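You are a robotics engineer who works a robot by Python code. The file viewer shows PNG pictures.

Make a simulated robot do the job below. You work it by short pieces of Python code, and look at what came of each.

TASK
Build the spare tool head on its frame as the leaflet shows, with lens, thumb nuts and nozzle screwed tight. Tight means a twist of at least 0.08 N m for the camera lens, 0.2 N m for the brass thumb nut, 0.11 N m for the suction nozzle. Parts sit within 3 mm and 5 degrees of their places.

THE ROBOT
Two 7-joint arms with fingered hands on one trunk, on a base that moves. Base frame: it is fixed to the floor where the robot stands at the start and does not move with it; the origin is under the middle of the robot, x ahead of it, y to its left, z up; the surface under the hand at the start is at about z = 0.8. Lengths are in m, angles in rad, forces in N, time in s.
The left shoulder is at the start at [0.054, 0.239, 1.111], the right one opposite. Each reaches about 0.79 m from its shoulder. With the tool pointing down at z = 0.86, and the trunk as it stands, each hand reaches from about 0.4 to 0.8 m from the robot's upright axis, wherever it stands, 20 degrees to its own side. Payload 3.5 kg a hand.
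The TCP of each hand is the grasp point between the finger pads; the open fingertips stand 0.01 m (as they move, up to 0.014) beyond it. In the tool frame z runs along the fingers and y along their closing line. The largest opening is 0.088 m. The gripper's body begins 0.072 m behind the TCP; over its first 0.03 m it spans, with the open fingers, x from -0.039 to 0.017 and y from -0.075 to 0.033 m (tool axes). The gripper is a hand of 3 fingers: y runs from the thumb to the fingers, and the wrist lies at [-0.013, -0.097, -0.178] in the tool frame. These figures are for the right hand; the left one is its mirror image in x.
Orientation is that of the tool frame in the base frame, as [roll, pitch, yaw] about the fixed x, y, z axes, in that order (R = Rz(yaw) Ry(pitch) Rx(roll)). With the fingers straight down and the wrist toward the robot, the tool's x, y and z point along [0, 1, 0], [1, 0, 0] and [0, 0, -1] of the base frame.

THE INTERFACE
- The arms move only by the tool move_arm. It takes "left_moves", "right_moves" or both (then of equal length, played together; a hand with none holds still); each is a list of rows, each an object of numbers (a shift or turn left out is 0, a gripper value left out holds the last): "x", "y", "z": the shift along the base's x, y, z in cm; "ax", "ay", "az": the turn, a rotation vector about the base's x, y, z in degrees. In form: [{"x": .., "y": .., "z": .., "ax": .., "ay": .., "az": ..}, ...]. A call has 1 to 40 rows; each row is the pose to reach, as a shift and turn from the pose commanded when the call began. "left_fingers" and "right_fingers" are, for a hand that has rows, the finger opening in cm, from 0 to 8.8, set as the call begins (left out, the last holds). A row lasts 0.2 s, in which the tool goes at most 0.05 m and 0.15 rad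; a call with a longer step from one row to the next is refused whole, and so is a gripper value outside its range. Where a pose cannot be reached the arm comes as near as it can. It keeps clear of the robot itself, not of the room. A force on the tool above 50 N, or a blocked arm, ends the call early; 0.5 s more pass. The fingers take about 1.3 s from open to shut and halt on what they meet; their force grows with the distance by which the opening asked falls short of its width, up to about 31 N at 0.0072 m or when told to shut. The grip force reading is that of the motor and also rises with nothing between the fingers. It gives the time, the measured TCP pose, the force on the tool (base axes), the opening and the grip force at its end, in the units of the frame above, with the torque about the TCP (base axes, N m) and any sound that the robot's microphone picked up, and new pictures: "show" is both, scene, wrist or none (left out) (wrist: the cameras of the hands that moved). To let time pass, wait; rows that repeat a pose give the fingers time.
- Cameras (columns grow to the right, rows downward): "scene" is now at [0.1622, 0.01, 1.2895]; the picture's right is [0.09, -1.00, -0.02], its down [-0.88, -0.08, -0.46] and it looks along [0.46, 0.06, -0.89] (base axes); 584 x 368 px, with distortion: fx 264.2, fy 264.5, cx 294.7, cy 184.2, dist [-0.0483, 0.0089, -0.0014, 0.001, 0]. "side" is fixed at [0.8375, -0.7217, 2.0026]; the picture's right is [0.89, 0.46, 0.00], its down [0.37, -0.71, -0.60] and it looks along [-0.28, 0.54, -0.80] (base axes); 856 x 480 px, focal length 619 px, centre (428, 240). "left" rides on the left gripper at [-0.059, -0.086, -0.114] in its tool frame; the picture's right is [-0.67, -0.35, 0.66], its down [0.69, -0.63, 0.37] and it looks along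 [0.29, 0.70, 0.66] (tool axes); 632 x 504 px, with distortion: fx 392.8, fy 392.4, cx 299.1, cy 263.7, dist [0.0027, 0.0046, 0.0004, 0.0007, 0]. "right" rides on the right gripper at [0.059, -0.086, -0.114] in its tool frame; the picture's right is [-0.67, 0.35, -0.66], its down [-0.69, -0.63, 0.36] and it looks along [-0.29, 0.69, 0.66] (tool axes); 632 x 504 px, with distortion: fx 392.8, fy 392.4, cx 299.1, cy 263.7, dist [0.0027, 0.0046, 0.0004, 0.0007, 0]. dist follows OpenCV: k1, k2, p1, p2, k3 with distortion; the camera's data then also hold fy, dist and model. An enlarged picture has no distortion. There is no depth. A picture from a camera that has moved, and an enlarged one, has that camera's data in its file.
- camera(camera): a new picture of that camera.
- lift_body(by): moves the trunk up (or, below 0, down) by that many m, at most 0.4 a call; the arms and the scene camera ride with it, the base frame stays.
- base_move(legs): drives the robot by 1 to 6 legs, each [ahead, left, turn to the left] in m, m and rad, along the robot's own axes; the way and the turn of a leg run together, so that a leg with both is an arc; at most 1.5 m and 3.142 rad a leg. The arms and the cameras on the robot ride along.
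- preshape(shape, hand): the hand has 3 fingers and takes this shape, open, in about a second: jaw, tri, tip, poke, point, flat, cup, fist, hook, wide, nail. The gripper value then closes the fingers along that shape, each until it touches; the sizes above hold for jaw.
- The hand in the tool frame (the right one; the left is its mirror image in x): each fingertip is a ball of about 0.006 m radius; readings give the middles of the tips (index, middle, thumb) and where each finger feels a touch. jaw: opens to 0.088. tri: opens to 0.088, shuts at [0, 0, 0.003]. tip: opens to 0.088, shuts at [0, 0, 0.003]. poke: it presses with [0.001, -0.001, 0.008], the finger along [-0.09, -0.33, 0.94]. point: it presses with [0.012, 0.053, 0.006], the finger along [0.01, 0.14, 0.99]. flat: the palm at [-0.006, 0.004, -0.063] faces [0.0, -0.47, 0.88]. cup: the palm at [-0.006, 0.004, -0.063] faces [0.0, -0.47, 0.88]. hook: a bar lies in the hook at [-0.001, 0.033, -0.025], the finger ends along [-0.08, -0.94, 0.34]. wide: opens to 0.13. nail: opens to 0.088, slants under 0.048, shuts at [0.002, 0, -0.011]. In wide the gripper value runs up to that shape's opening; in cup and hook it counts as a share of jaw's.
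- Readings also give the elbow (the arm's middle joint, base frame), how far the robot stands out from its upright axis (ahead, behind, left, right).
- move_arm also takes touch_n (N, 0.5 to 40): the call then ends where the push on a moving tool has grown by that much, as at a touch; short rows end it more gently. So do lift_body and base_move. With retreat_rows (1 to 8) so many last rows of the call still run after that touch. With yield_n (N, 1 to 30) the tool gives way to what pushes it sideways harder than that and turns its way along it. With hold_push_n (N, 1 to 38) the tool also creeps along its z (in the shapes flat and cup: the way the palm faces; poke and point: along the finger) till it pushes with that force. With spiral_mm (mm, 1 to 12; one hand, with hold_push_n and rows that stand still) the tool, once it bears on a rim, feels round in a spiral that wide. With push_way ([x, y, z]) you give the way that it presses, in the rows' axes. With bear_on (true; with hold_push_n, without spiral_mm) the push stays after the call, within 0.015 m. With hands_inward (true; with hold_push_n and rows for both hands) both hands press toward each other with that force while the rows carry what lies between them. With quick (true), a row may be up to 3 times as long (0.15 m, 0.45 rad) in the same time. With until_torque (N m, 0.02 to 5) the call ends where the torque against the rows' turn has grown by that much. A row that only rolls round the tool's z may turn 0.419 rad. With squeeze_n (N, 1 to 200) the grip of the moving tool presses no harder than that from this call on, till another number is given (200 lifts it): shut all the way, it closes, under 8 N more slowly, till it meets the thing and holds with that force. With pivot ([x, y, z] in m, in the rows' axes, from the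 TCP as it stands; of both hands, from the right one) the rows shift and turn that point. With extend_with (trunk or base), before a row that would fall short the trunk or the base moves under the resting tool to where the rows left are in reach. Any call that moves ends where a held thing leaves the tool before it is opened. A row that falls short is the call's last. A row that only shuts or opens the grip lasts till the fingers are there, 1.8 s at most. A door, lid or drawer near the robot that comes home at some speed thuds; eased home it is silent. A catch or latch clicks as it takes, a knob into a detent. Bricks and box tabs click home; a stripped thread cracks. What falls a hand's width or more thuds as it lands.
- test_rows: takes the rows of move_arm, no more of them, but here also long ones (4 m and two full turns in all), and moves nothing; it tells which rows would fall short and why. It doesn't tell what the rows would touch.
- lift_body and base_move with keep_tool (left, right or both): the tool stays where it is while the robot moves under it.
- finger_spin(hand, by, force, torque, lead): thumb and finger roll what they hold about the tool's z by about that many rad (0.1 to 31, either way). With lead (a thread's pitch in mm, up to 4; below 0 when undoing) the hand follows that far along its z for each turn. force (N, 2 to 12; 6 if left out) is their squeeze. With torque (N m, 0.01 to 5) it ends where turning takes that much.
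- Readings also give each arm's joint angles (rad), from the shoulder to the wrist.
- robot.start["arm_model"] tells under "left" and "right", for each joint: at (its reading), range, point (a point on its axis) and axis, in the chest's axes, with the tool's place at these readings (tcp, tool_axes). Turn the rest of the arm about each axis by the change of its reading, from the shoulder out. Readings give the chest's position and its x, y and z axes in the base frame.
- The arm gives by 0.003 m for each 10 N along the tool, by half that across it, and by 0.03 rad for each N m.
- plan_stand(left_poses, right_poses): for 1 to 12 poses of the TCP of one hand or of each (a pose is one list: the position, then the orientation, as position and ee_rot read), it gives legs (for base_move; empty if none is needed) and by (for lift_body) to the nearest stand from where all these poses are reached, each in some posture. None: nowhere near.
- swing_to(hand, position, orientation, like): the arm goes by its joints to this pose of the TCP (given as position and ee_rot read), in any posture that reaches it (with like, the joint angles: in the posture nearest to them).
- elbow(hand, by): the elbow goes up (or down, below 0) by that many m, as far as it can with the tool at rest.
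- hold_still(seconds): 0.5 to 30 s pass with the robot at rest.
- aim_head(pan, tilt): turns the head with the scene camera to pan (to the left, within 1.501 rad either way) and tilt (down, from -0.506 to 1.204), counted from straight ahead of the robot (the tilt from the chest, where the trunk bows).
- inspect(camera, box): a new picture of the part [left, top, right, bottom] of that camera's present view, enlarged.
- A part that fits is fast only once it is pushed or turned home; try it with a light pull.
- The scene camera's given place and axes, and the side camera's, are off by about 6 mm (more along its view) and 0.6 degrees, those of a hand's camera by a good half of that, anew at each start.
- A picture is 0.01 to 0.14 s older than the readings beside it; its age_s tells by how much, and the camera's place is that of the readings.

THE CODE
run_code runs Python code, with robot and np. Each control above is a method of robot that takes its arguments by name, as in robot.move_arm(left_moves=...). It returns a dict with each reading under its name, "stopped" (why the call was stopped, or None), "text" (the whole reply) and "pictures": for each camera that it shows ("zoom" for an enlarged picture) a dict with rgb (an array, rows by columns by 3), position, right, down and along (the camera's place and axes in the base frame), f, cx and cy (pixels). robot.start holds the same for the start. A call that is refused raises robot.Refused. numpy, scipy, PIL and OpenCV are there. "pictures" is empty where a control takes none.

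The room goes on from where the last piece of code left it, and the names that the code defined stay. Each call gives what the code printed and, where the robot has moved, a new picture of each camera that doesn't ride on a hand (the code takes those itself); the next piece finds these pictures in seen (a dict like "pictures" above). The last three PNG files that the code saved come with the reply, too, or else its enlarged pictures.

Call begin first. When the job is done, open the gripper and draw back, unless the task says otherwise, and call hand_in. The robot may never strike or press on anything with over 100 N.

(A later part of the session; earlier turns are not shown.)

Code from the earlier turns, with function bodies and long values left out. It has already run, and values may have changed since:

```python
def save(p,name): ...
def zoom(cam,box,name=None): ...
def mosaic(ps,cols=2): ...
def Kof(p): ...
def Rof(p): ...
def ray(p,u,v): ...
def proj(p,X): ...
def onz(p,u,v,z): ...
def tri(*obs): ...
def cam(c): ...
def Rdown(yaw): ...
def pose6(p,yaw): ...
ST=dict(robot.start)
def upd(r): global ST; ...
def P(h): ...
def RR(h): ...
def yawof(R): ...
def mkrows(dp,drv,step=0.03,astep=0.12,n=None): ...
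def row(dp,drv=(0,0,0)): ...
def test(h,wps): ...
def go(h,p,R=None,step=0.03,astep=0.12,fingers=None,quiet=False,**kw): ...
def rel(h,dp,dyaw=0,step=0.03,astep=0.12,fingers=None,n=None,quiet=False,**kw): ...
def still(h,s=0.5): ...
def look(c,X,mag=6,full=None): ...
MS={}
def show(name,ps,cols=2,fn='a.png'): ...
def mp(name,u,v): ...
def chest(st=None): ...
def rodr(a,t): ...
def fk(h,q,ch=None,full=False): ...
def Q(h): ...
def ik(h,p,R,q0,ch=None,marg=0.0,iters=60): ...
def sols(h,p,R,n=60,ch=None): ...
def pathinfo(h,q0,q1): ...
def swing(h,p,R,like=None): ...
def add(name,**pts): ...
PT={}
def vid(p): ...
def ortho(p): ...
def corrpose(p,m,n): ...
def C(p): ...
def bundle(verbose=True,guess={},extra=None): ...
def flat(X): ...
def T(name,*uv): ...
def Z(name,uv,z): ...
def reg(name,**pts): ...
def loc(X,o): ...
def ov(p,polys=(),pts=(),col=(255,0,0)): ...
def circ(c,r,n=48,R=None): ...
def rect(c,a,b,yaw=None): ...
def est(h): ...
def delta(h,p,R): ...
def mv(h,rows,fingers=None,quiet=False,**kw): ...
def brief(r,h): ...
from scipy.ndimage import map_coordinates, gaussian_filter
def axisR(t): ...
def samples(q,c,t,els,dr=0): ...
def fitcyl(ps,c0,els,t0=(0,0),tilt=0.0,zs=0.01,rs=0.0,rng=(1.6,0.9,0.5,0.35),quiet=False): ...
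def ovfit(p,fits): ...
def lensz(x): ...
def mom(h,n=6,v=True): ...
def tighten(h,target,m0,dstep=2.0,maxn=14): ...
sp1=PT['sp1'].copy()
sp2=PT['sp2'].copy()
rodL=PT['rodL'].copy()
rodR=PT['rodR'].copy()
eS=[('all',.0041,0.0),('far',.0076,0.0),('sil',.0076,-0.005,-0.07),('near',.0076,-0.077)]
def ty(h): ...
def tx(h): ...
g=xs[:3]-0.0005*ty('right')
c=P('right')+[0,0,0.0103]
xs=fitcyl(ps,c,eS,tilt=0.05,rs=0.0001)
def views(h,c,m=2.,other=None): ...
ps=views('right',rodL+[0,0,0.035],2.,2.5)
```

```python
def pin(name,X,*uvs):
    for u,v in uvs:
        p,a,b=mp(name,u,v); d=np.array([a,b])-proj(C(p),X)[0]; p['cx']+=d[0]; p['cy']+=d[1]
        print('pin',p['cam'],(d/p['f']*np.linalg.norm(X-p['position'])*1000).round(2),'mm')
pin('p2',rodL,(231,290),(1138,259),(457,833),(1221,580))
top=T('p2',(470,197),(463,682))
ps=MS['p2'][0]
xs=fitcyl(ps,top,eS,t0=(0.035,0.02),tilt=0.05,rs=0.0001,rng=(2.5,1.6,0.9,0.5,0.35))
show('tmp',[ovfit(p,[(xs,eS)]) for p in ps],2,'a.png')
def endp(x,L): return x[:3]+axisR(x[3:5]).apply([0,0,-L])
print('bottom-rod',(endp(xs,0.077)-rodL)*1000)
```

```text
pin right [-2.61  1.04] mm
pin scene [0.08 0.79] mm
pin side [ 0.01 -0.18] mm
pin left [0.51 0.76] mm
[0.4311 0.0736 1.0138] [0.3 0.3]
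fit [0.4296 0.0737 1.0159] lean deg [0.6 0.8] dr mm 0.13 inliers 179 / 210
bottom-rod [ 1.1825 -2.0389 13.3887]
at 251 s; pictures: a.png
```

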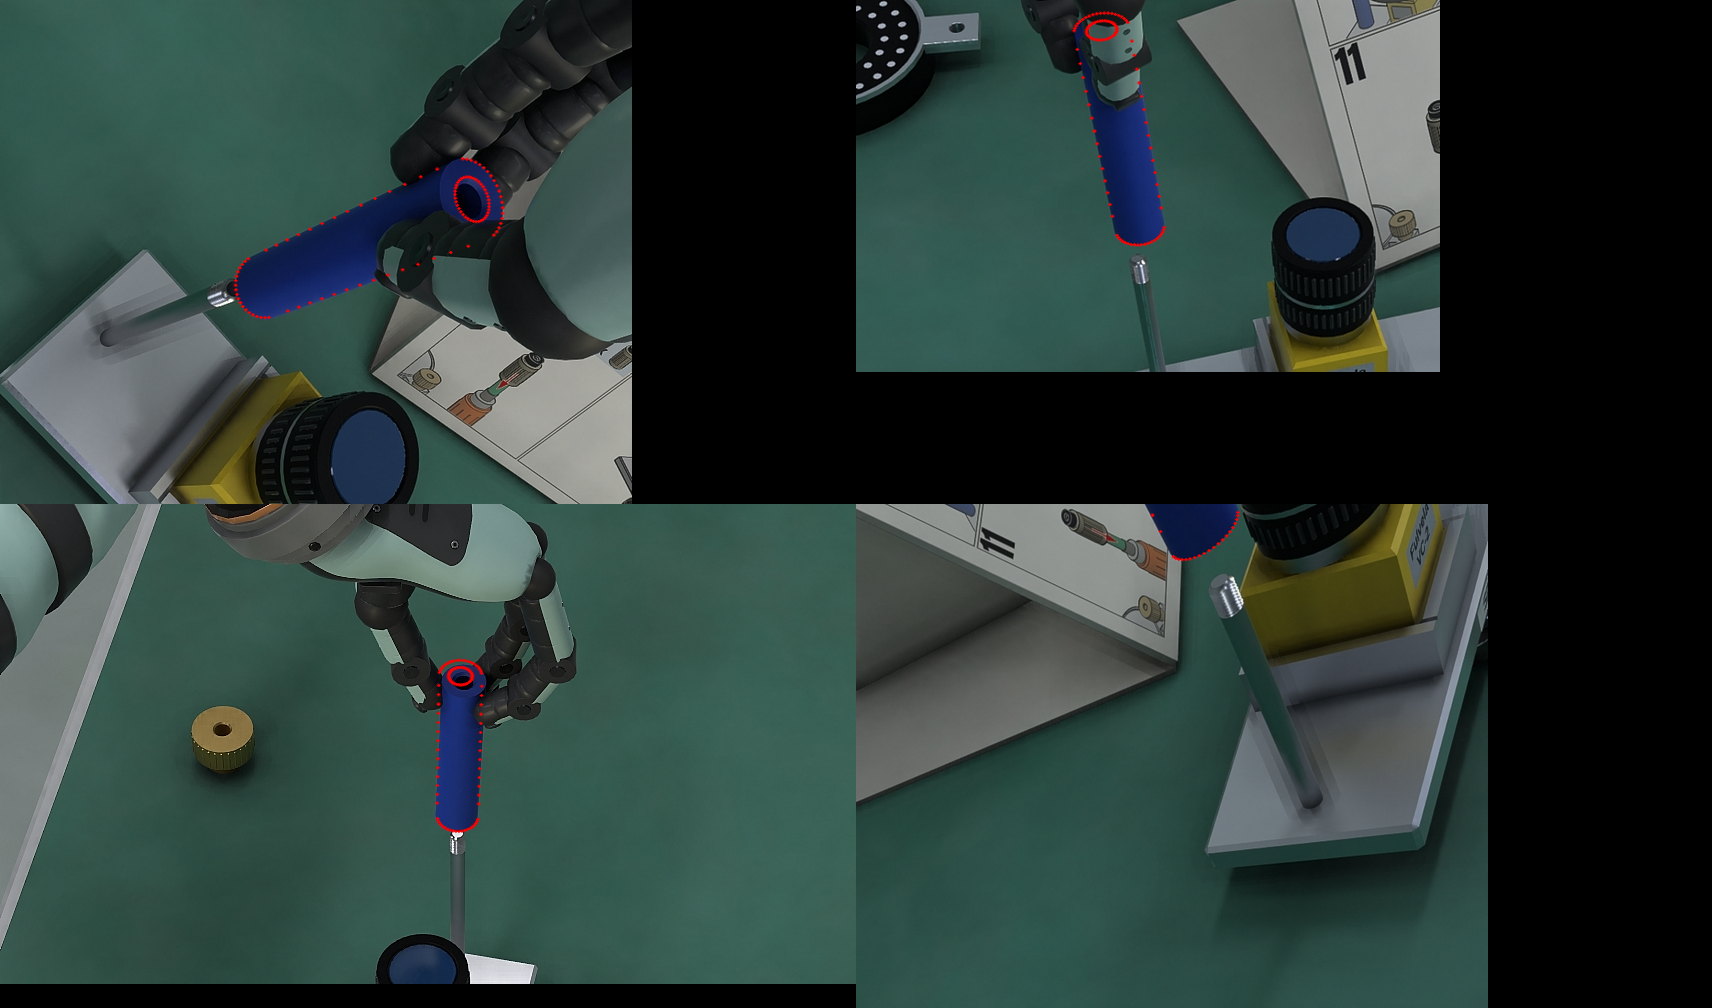

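```python
def align(h,bottom,lean,target):
    # turn the held part upright about its lower end and bring that end to target
    dR=axisR(lean).inv(); p0=est(h)[0]
    p1=np.array(target)+dR.apply(p0-bottom)
    return mv(h,mkrows(p1-p0,dR.as_rotvec(),0.004,0.02))
align('right',endp(xs,0.077),np.radians([1.4,0.7]),rodL+[0,0,0.007])
go('left',[0.42,0.23,0.94],-70,quiet=True)
ps=views('right',rodL+[0,0,0.035],2.,2.5)
show('p2',ps,2,'a.png')
```

```text
[right] t=251.5 p=[0.4254 0.0756 0.9991] yaw=25.2 zdir=[0.0233 0.0176] F=[0.1, -0.7, -0.4] M=[0.01, -0.02, -0.01] w=0.0085 g=12.0 stop=None
   > right_touch: [[0.0038, 0.0072, 0.0022], [-0.0058, 0.0089, 0.0029], [-0.0011, -0.0067, 0.0017]]
at 254 s; pictures: scene, side, a.png
```

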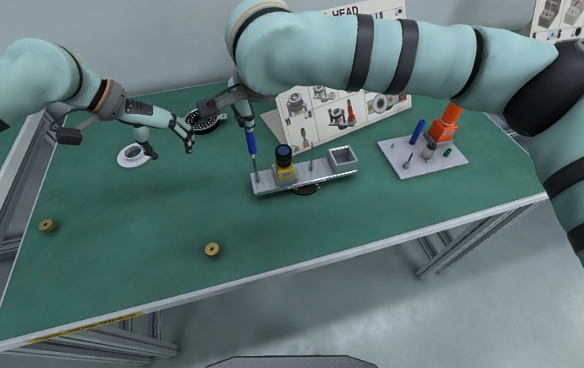

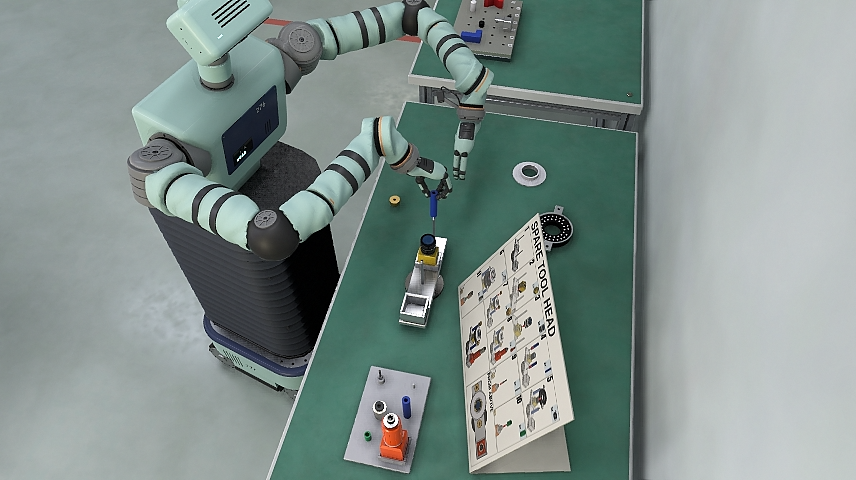

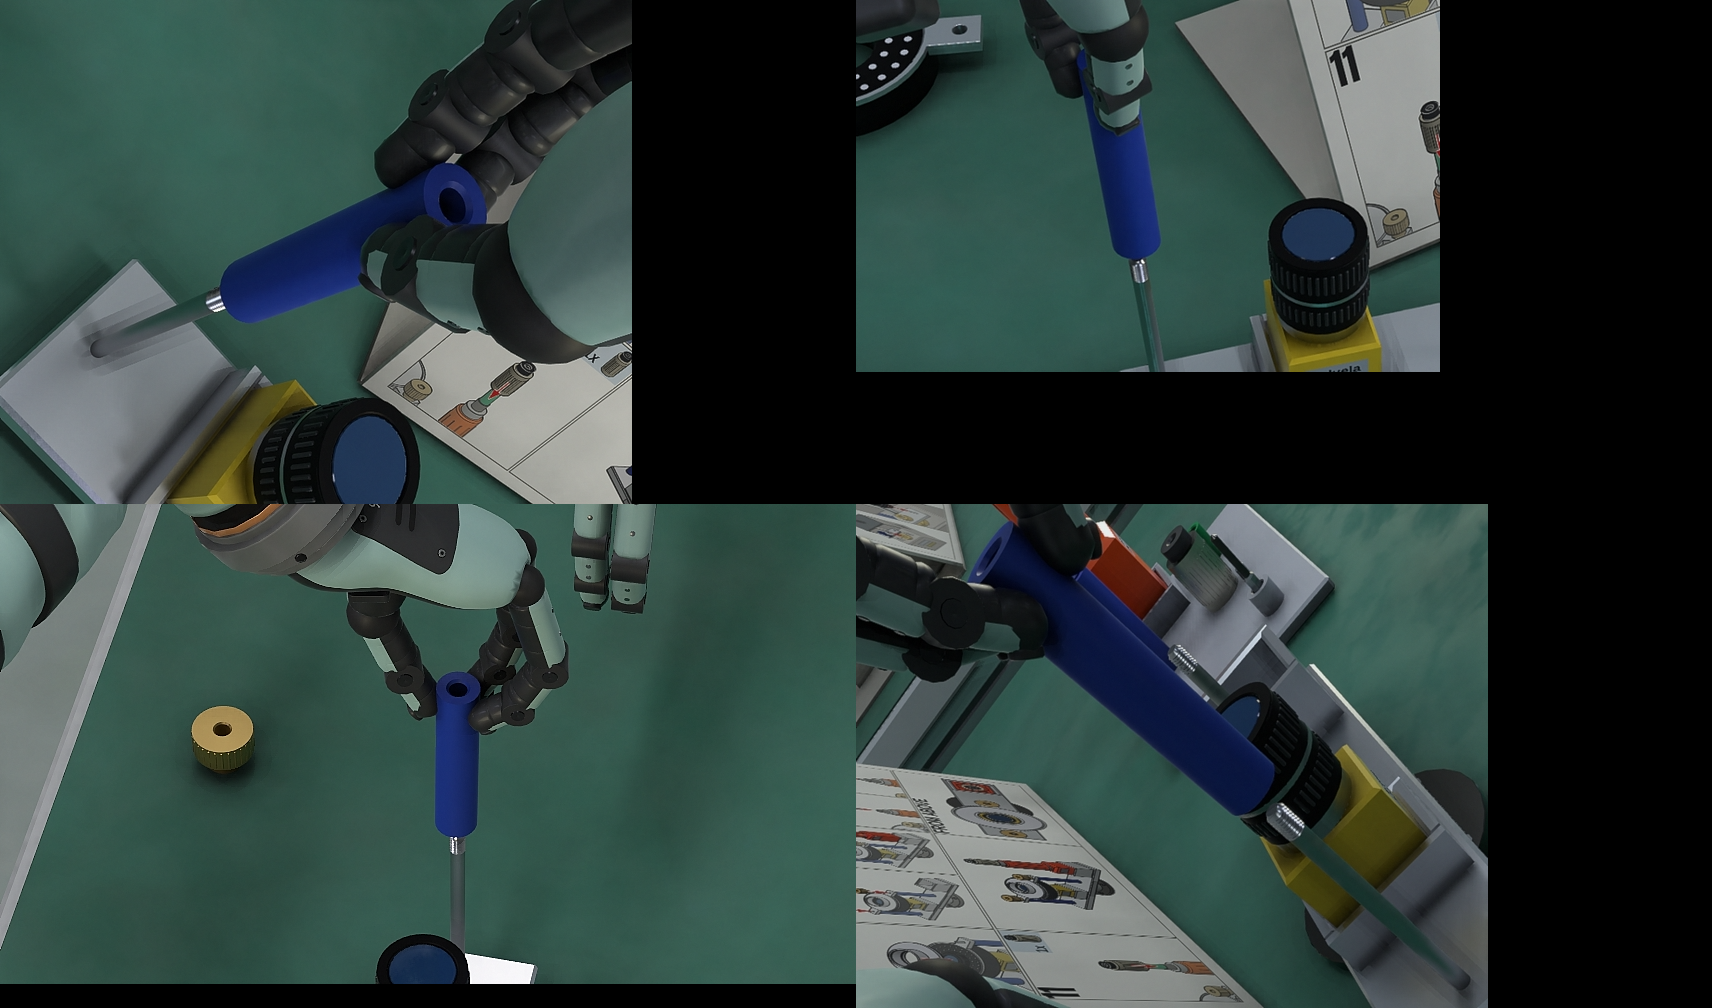

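```python
def autopin(p,c,r,z0,z1,w=3.0):
    q=C(p); im=gaussian_filter(np.sqrt(p['rgb'].astype(float)),(0.7,0.7,0))
    A,B=samples(q,np.array(c),(0,0),[('sil',r,z0,z1)]); a,b=proj(q,A),proj(q,B); t=(b-a).mean(0); t/=np.linalg.norm(t); n=np.array([-t[1],t[0]])
    ppm=q['f']/np.linalg.norm(c-q['position'])/1000; s=np.arange(-w*ppm-.5,w*ppm+.5,.25)
    pts=a[:,None]+n*s[None,:,None]
    g=np.stack([map_coordinates(im[...,ch],[pts[...,1],pts[...,0]],order=1,mode='nearest') for ch in range(3)],-1)
    g=np.linalg.norm(g[:,4:]-g[:,:-4],axis=2); g=np.sqrt(g); sc=g[:14].mean(0)*g[14:].mean(0); d=s[2:-2][sc.argmax()]
    p['cx']+=d*n[0]; p['cy']+=d*n[1]; return round(d/ppm,2)
eR=[('sil',.003,-0.008,-0.05)]
print([autopin(p,rodL,.003,-0.008,-0.045) for p in ps])
eSs=[('sil',.0076,-0.018,-0.075)]
xs=fitcyl(ps,rodL+[0,0,.083],eSs,tilt=0.03,rs=0.0001,zs=1e-5)
print('bottom-rod',(endp(xs,0.077)-rodL)*1000)
show('tmp',[ovfit(p,[(xs,eSs),(np.r_[rodL,0,0,0],eR)]) for p in ps],2,'a.png')
```

```text
[np.float64(0.15), np.float64(-0.28), np.float64(0.02), np.float64(0.59)]
fit [0.4281 0.0738 1.0085] lean deg [ 0.6 -0. ] dr mm 0.30 inliers 96 / 108
bottom-rod [-0.3648 -0.836   6.0046]
at 254 s; pictures: a.png
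```

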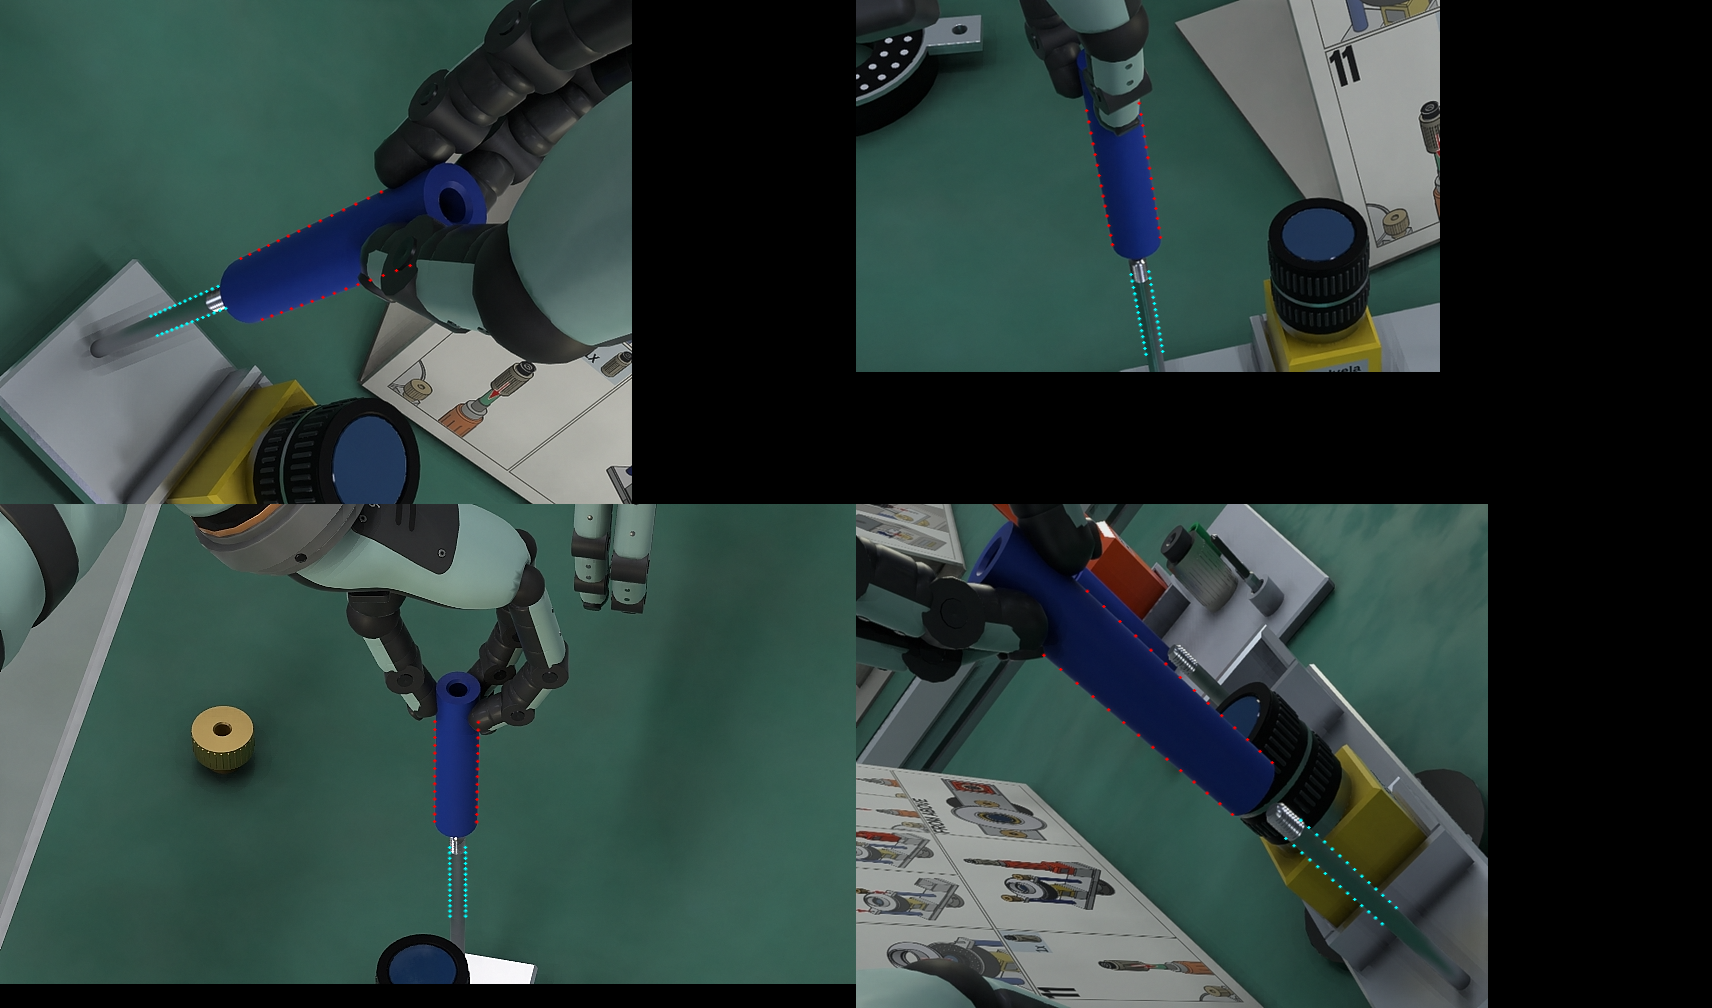

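```python
rel('right',[0.0002,0.0006,-0.002],quiet=True)
r=rel('right',[0,0,-0.016],step=0.002,touch_n=3)
if not r['stopped']:
    r=rel('right',[0,0,-0.082],step=0.004,touch_n=4)
still('right')
show('p2',views('right',rodL-[0,0,0.04],2.,2.5),2,'a.png')
```

```text
[right] t=256.8 p=[0.4258 0.0761 0.9815] yaw=25.2 zdir=[0.0233 0.0176] F=[-0.1, 0.1, -0.5] M=[-0.01, 0.0, 0.02] w=0.0085 g=11.9 stop=None
   > right_touch: [[0.0041, 0.0073, 0.0028], [-0.006, 0.0095, 0.0032], [-0.0014, -0.0065, 0.0017]]
[right] t=261.8 p=[0.4261 0.0761 0.9015] yaw=25.2 zdir=[0.0233 0.0176] F=[0.2, -0.3, 0.6] M=[-0.05, -0.03, -0.02] w=0.0085 g=11.7 stop=stopped in row 21 (right hand): the force on the tool changed by as much as was asked; the commanded pose now lies on the row's line, as far along as the tool got
   > right_touch: [[0.0044, 0.0055, 0.0031], [-0.0062, 0.0086, 0.0028], [-0.0003, -0.0056, 0.0021]]
[right] t=262.3 p=[0.426  0.0761 0.9015] yaw=25.2 zdir=[0.0233 0.0176] F=[-0.3, -0.2, 0.6] M=[0.01, 0.03, -0.02] w=0.0085 g=11.5 stop=None
   > right_mean force: [0.07, 0.16, 0.69]
   > right_touch: [[0.0041, 0.0058, 0.0029], [-0.0052, 0.009, 0.0029], [-0.001, -0.0061, 0.0017]]
at 262 s; pictures: scene, side, a.png
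```

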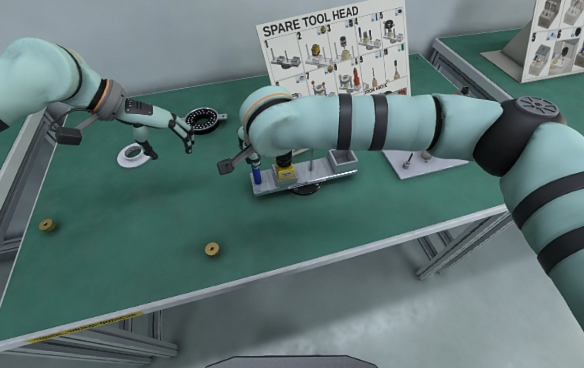

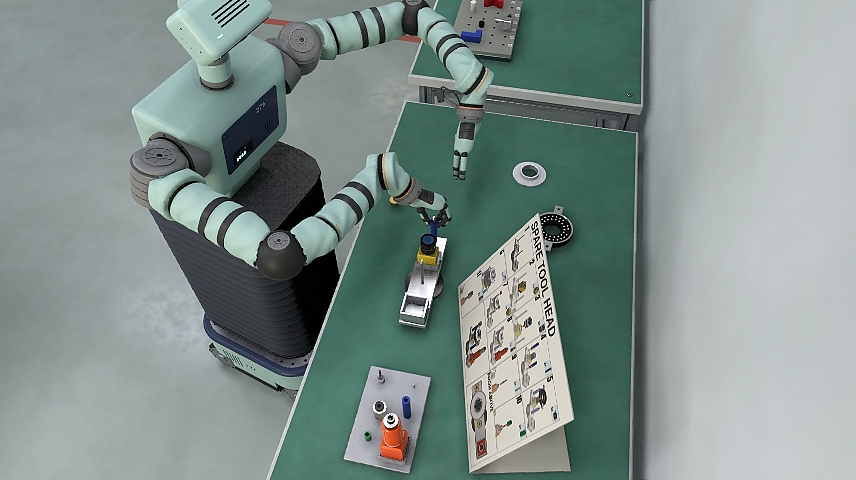

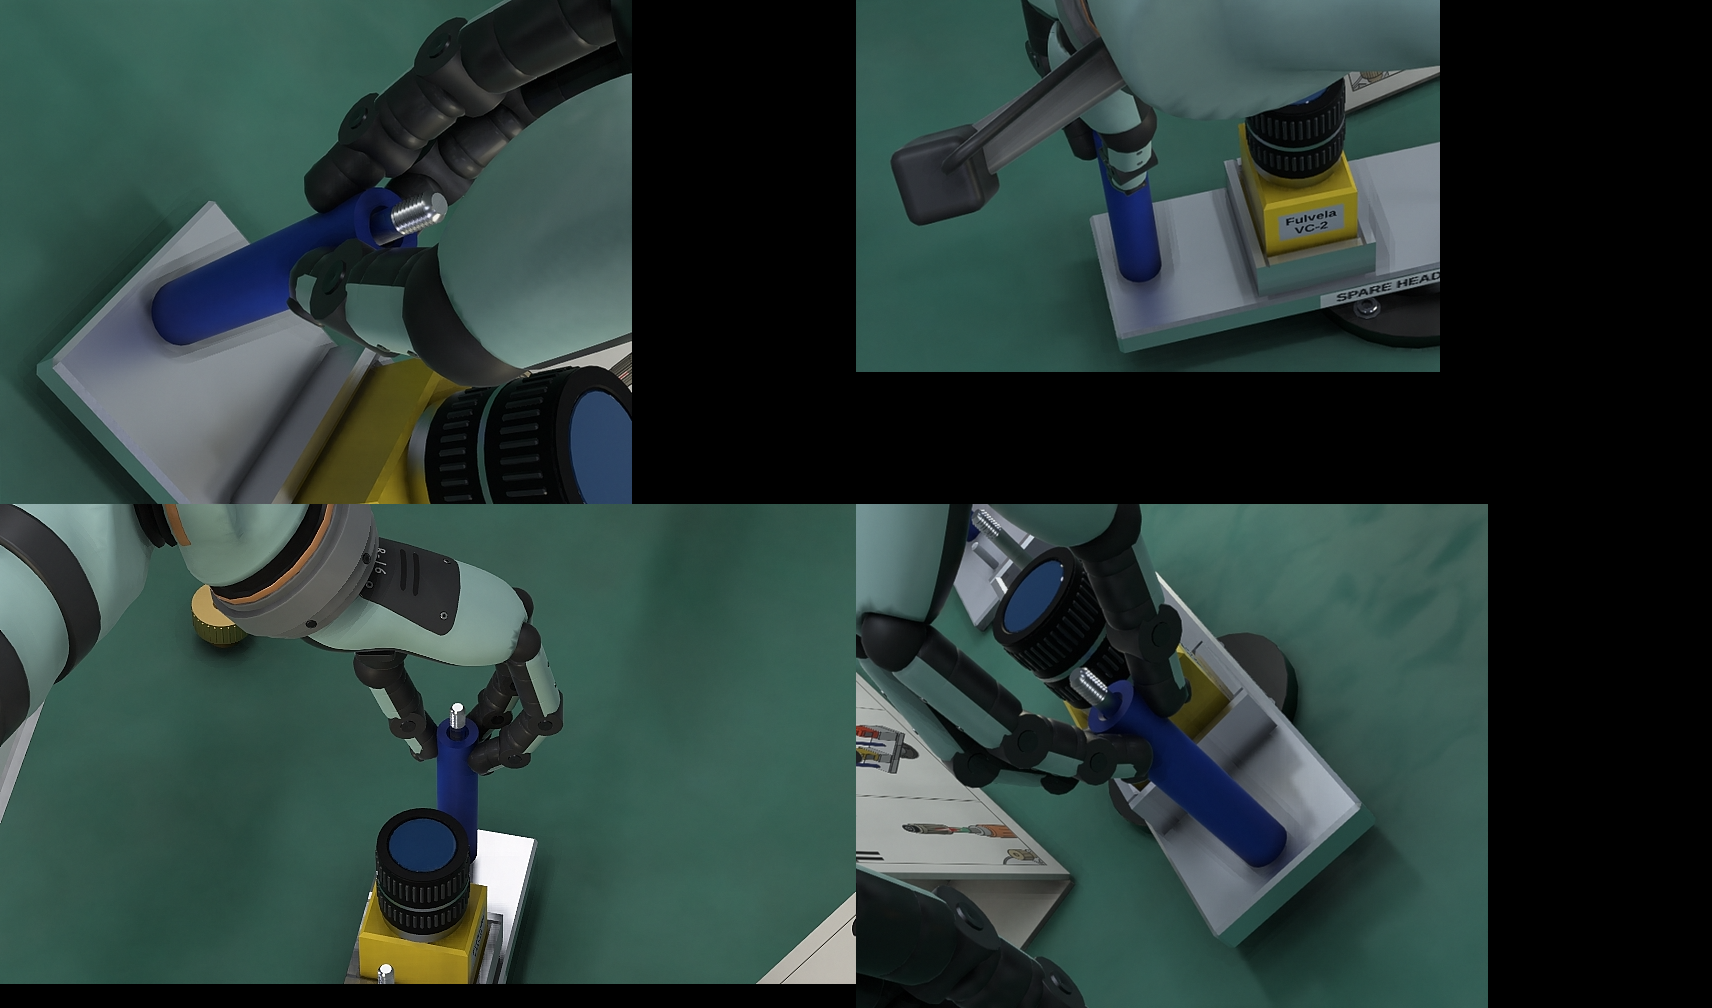

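```python
rel('right',[0,0,0],n=2,fingers=3.0,quiet=True)
rel('right',[0,0,0.06],step=0.012,quiet=True)
go('right',[0.45,-0.05,1.02],15,quiet=True)
go('right',[0.54,-0.29,1.02],-5,quiet=True)
r=upd(robot.aim_head(pan=-0.25,tilt=0.75))
go('right',[sp2[0],sp2[1],0.93],-5,step=0.015,touch_n=5)
ps=views('right',sp2-[0,0,.03],2.5)
xs=fitcyl(ps,sp2,eS,tilt=0.02,rs=0.0002)
show('p1',[ovfit(p,[(xs,eS)]) for p in ps],2,'a.png')
```

```text
[right] t=275.5 p=[ 0.5737 -0.3219  0.929 ] yaw=-5.4 zdir=[-0.0009 -0.0029] F=[0.1, 0.1, 0.5] M=[0.02, -0.01, 0.0] w=0.0287 g=0.0 stop=None
fit [ 0.572  -0.3228  0.8884] lean deg [-0.2 -0.1] dr mm 0.15 inliers 191 / 241
at 275 s; pictures: scene, side, a.png
```

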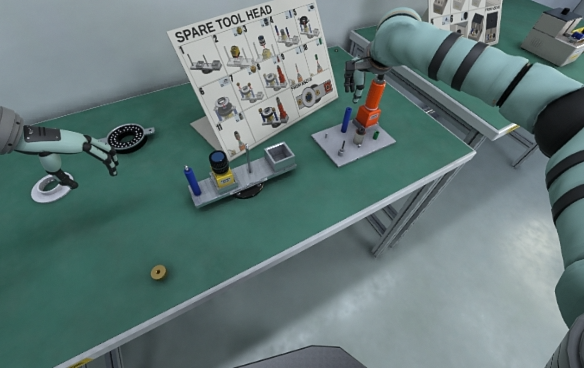

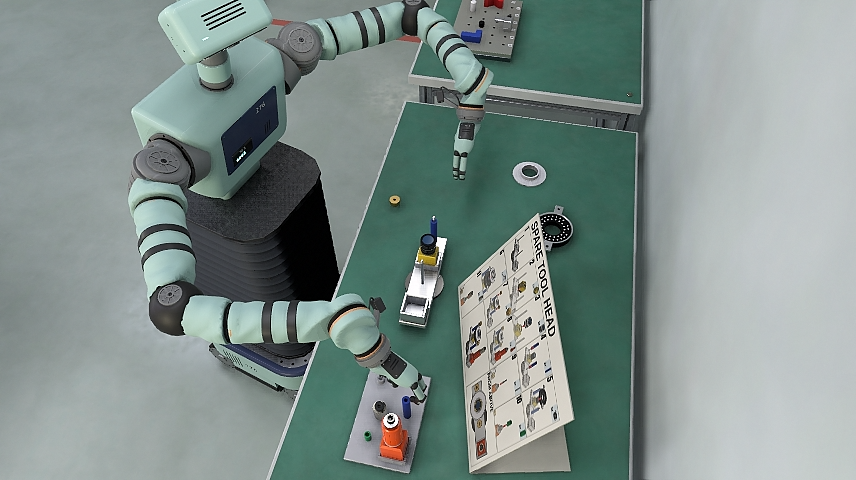

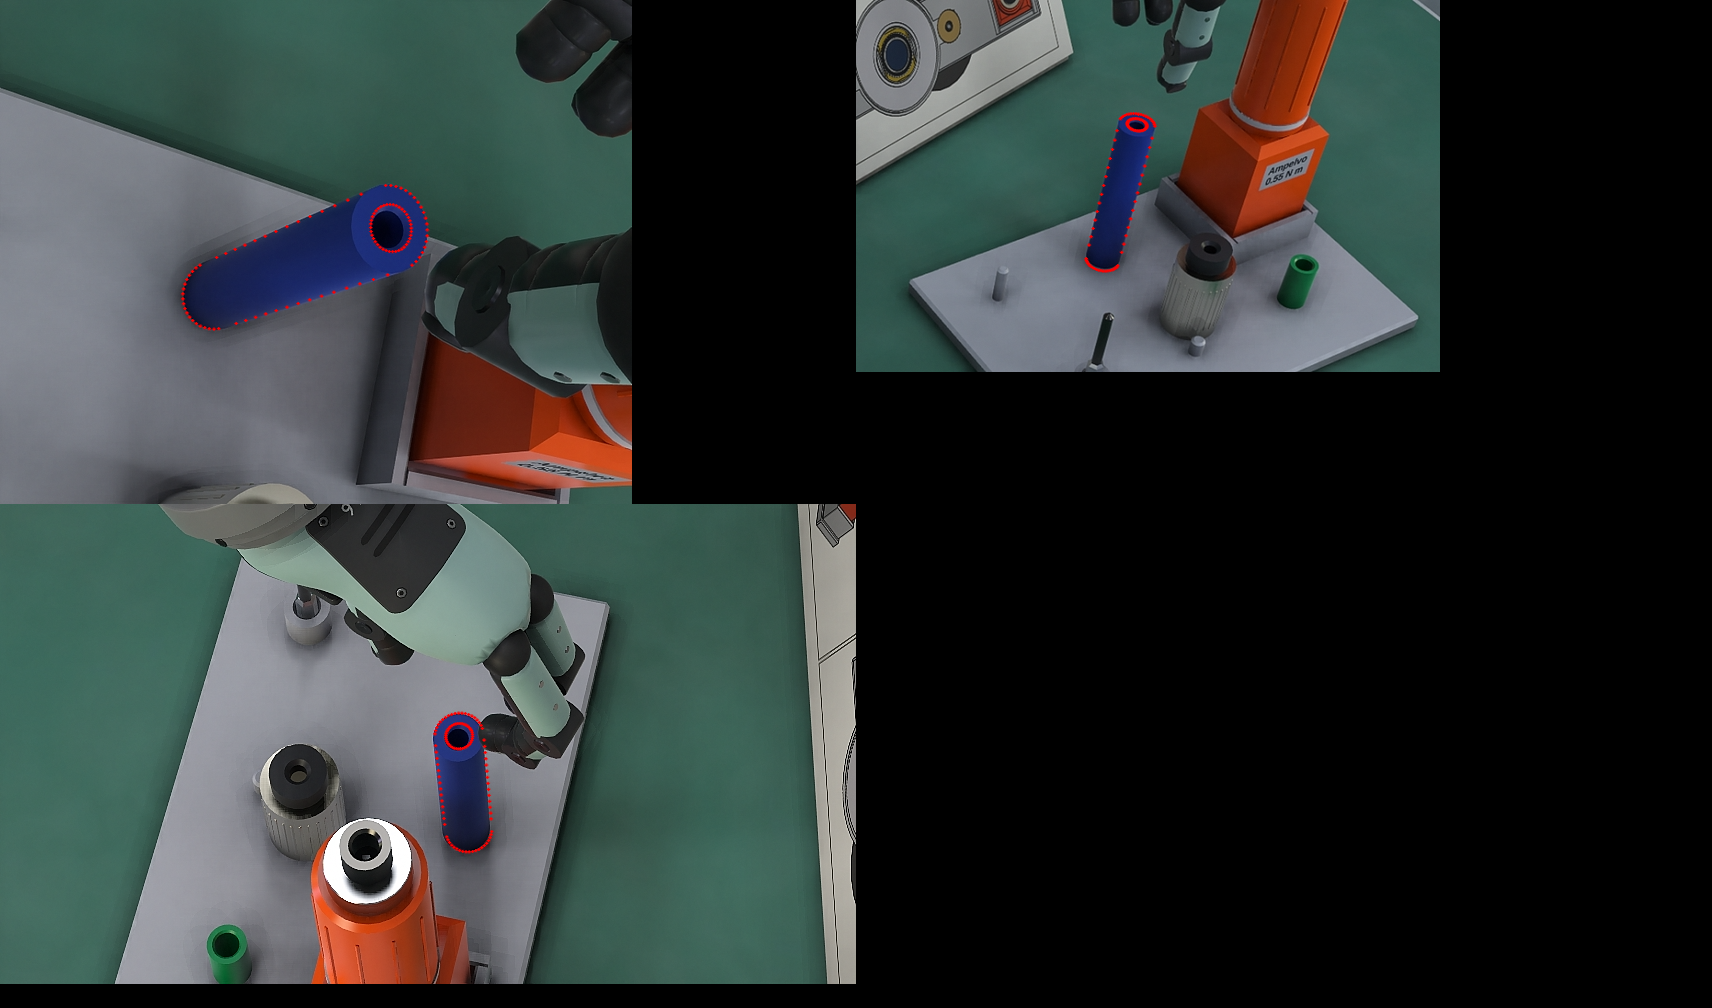

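```python
g=xs[:3]-0.0014*ty('right')
go('right',[g[0],g[1],0.878],-5,step=0.01,touch_n=4,fingers=2.8)
rel('right',[0,0,0],n=2,fingers=0,squeeze_n=7)
rel('right',[0,0,0],n=2,fingers=0,squeeze_n=12,quiet=True)
rel('right',[0,0,0.03],step=0.005)
rel('right',[0,0,0.12],quiet=True)
go('right',[rodR[0],rodR[1],1.03],20,step=0.025,quiet=True)
go('right',[rodR[0],rodR[1],1.003],20,step=0.01)
r=upd(robot.aim_head(pan=0.0,tilt=0.75))
go('left',[0.47,0.17,0.97],-80,quiet=True)
def rodcheck(rod):
    ps=views('right',rod+[0,0,0.03],2.,2.5)
    print([float(autopin(p,rod,.0028,-0.008,-0.04)) for p in ps])
    xs=fitcyl(ps,rod+[0,0,P('right')[2]+0.0095-rod[2]],eSs,tilt=0.04,rs=0.0001,zs=1e-5,rng=(3,2,1.2,0.7,0.4))
    print('bottom-rod',(endp(xs,0.0755)-rod)*1000)
    show('tmp',[ovfit(p,[(xs,eSs),(np.r_[rod,0,0,0],eR)]) for p in ps],2,'a.png'); return xs
xs=rodcheck(rodR)
```

```text
[right] t=277.9 p=[ 0.571  -0.3227  0.8779] yaw=-5.4 zdir=[-0.0009 -0.0029] F=[0.1, -0.9, 0.6] M=[0.0, 0.0, -0.01] w=0.0276 g=0.2 stop=None
[right] t=279.6 p=[ 0.571  -0.3229  0.8783] yaw=-5.4 zdir=[ 0.0003 -0.003 ] F=[0.5, 0.2, 0.3] M=[-0.01, -0.05, -0.01] w=0.0071 g=5.0 stop=None
   > right_mean force: [0.06, -0.13, 0.21]
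   > right_touch: [[0.0052, 0.0066, 0.0048], [-0.0042, 0.008, 0.0036], [-0.0013, -0.0071, 0.0035]]
[right] t=282.0 p=[ 0.5707 -0.3222  0.9079] yaw=-5.4 zdir=[ 0.0003 -0.003 ] F=[0.6, -0.4, 0.0] M=[0.02, 0.0, 0.0] w=0.0072 g=8.7 stop=None
   > right_touch: [[0.0047, 0.0069, 0.0035], [-0.0054, 0.0087, 0.0035], [-0.0004, -0.0061, 0.0033]]
[right] t=288.1 p=[ 0.459  -0.0437  1.0037] yaw=20.1 zdir=[0.0006 0.0002] F=[-0.7, 0.1, -0.6] M=[-0.01, 0.01, 0.01] w=0.0067 g=8.6 stop=None
   > right_touch: [[0.0052, 0.0068, 0.0029], [-0.0061, 0.0078, 0.0022], [0.0005, -0.0061, 0.0027]]
[0.34, -0.28, -0.13, 0.5]
fit [ 0.4599 -0.0466  1.0134] lean deg [-0.4 -0.9] dr mm 0.26 inliers 85 / 94
bottom-rod [ 0.254  -0.6255 12.405 ]
at 290 s; pictures: scene, side, a.png
```

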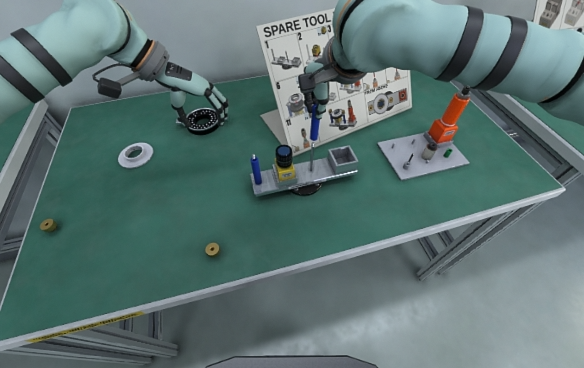

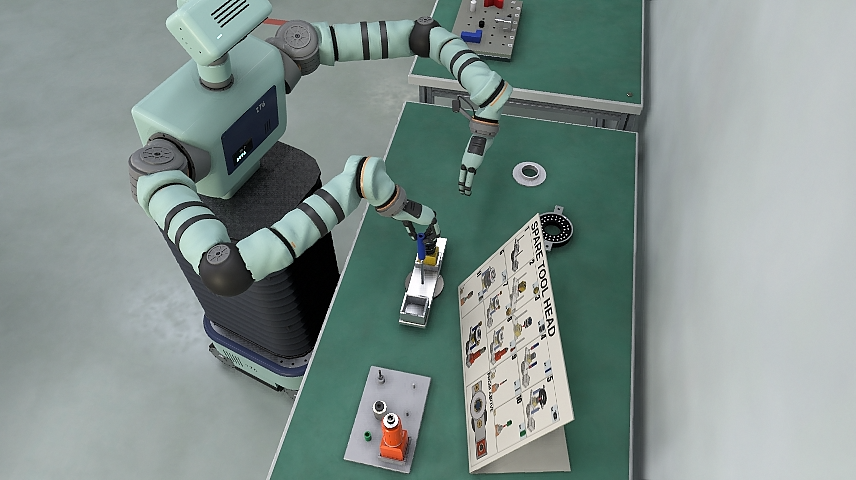

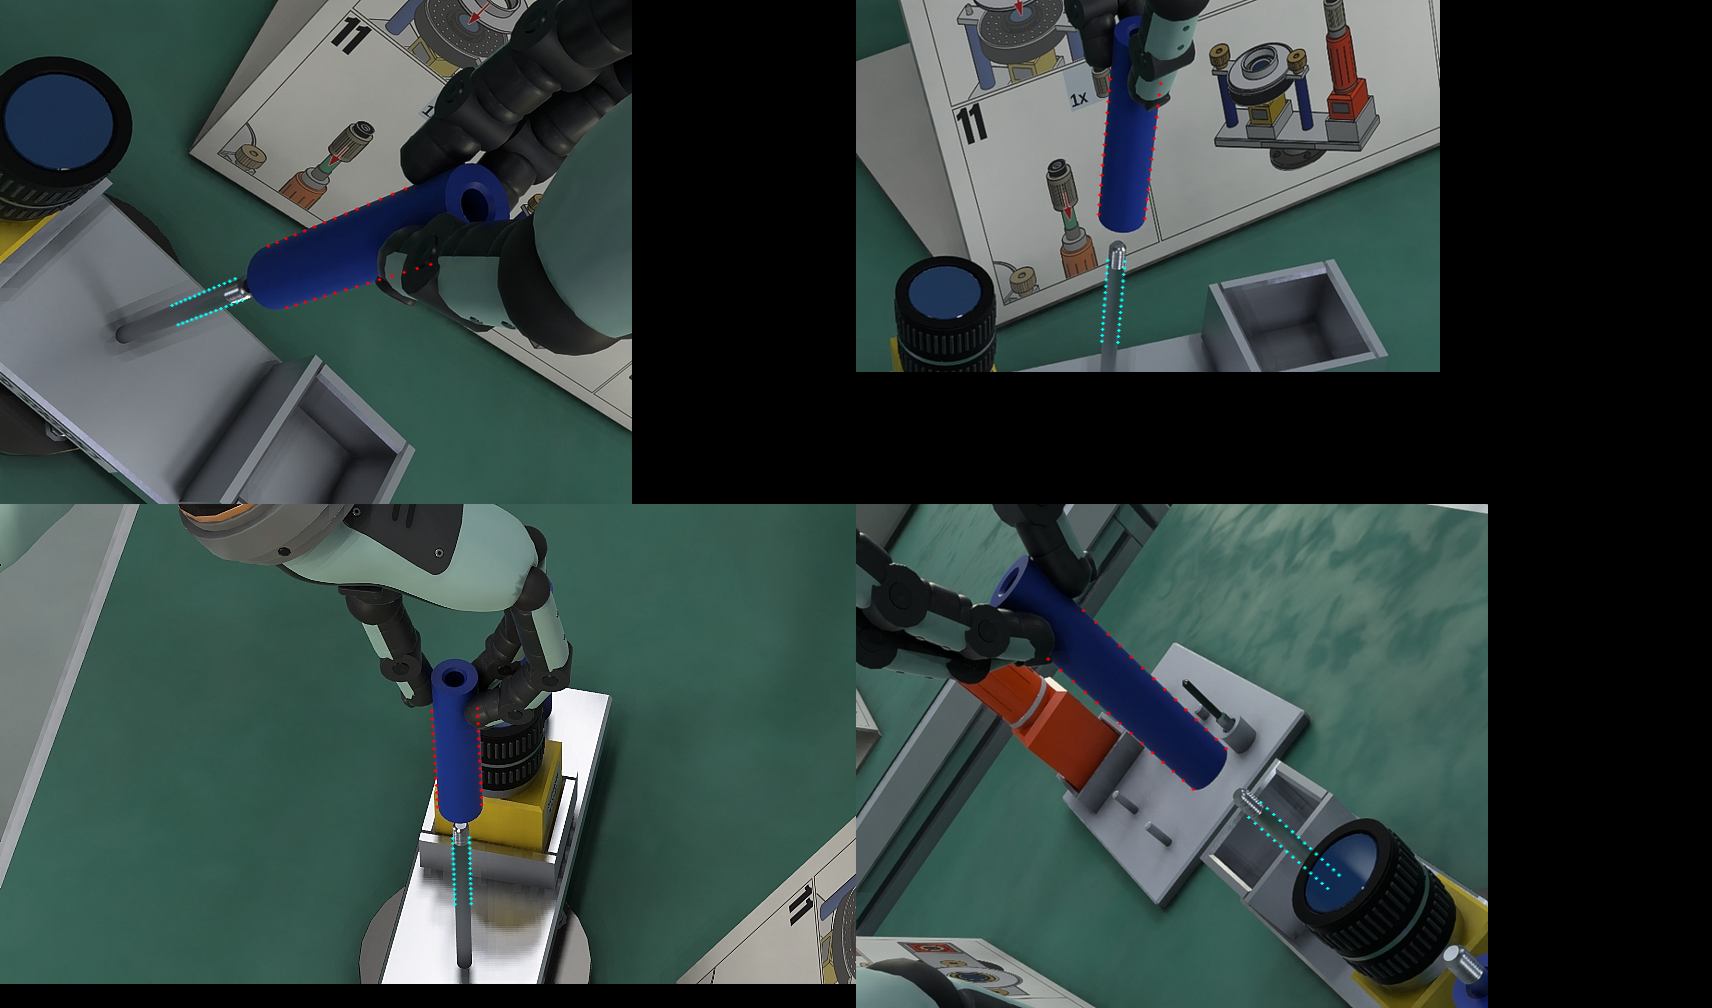

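```python
align('right',endp(xs,0.0755),xs[3:5],rodR+[0,0,0.005])
r=rel('right',[0,0,-0.016],step=0.002,touch_n=3)
if not r['stopped']:
    r=rel('right',[0,0,-0.082],step=0.004,touch_n=4)
still('right')
show('p2',views('right',rodR-[0,0,0.04],2.,2.5),2,'a.png')
```

```text
[right] t=291.2 p=[ 0.46   -0.0446  0.9962] yaw=20.2 zdir=[-0.0009 -0.011 ] F=[0.4, -0.3, -0.1] M=[0.03, -0.02, -0.01] w=0.0063 g=8.2 stop=None
   > right_touch: [[0.0037, 0.0073, 0.0026], [-0.0062, 0.0081, 0.0026], [-0.0005, -0.0063, 0.0029]]
[right] t=293.1 p=[ 0.4591 -0.0439  0.98  ] yaw=20.2 zdir=[-0.0105 -0.0166] F=[0.1, 0.1, -0.7] M=[0.0, 0.01, 0.02] w=0.0063 g=7.6 stop=None
   > right_touch: [[0.004, 0.0073, 0.0029], [-0.0059, 0.0087, 0.004], [-0.0006, -0.0074, 0.0032]]
[right] t=298.1 p=[ 0.4592 -0.0423  0.9003] yaw=20.2 zdir=[-0.0096 -0.0163] F=[-2.0, 1.7, 1.6] M=[0.01, -0.01, 0.0] w=0.0072 g=11.9 stop=stopped in row 21 (right hand): the force on the tool changed by as much as was asked; the commanded pose now lies on the row's line, as far along as the tool got
   > right_touch: [[0.0038, 0.0071, 0.0037], [-0.0058, 0.0086, 0.004], [-0.001, -0.0067, 0.0029]]
[right] t=298.6 p=[ 0.4593 -0.0423  0.9003] yaw=20.2 zdir=[-0.0096 -0.0163] F=[-2.4, 0.4, 0.9] M=[0.01, 0.01, 0.0] w=0.0072 g=12.2 stop=None
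   > right_mean force: [-2.04, 1.05, 0.03]
   > right_touch: [[0.0048, 0.0075, 0.0031], [-0.0059, 0.0082, 0.0038], [-0.0009, -0.007, 0.0031]]
at 299 s; pictures: scene, side, a.png
```

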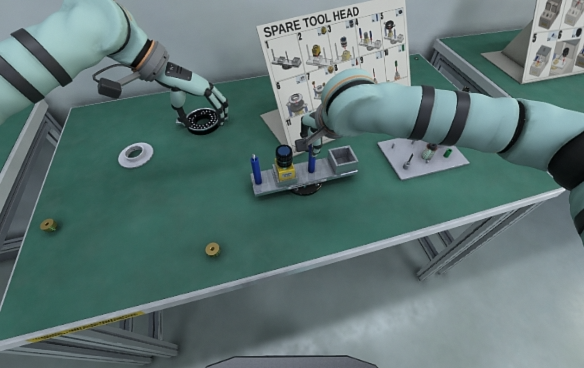

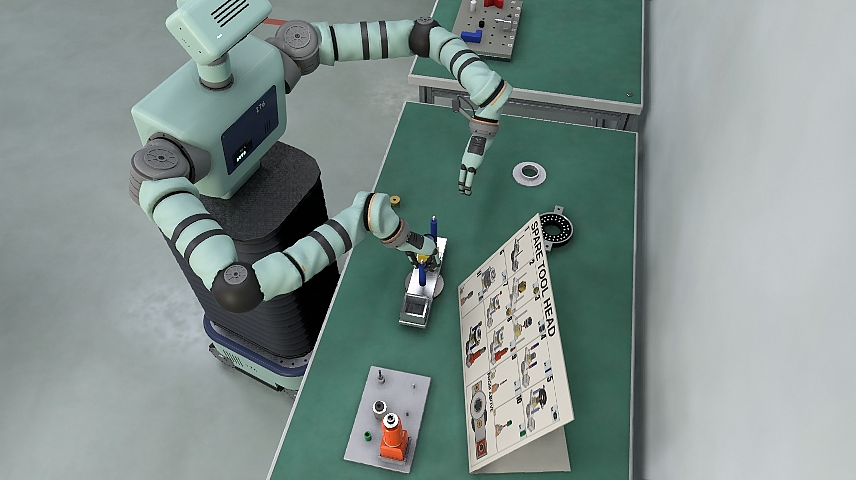

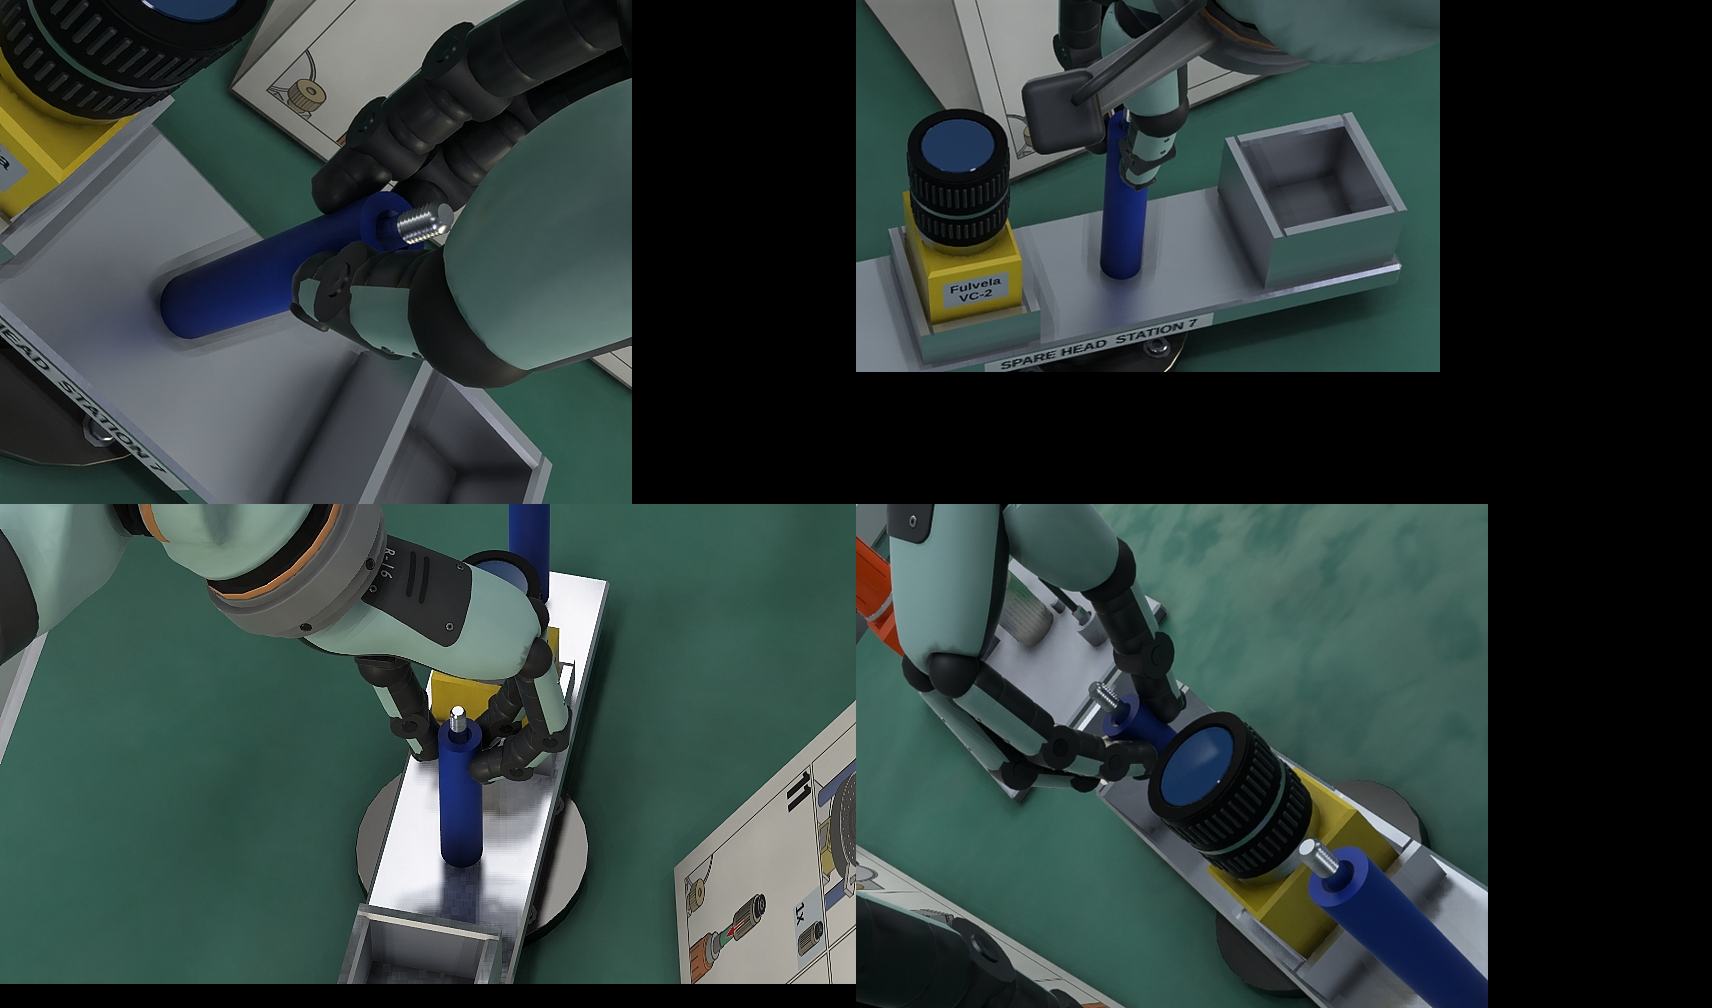

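```python
rel('right',[0,0,0],n=2,fingers=3.0,quiet=True)
rel('right',[0,0,0.06],step=0.012,quiet=True)
go('right',[0.36,-0.22,1.03],20,quiet=True)
go('left',[0.46,0.33,0.96],-20,quiet=True)
r=upd(robot.aim_head(pan=0.3,tilt=0.7))
ringc=np.array([0.665,0.255,0.82]); dif=np.array([0.535,0.42,0.81])
show('g1',[look('left',ringc,3),look('scene',ringc,6),look('side',ringc,6),look('left',dif,2.5)],2,'a.png')
sd=cam('side'); sd['cam']='side'
print('edge',[onz(C(sd),u,v,0.803) for u,v in [(405,102),(350,248),(268,478)]])
save(zoom('side',[130,100,430,420]),'b.png')
```

```text
edge [array([0.1042, 0.5182, 0.803 ]), array([ 0.2443, -0.0149,  0.803 ]), array([ 0.3938, -0.5497,  0.803 ])]
at 307 s; pictures: scene, side, a.png, b.png
```

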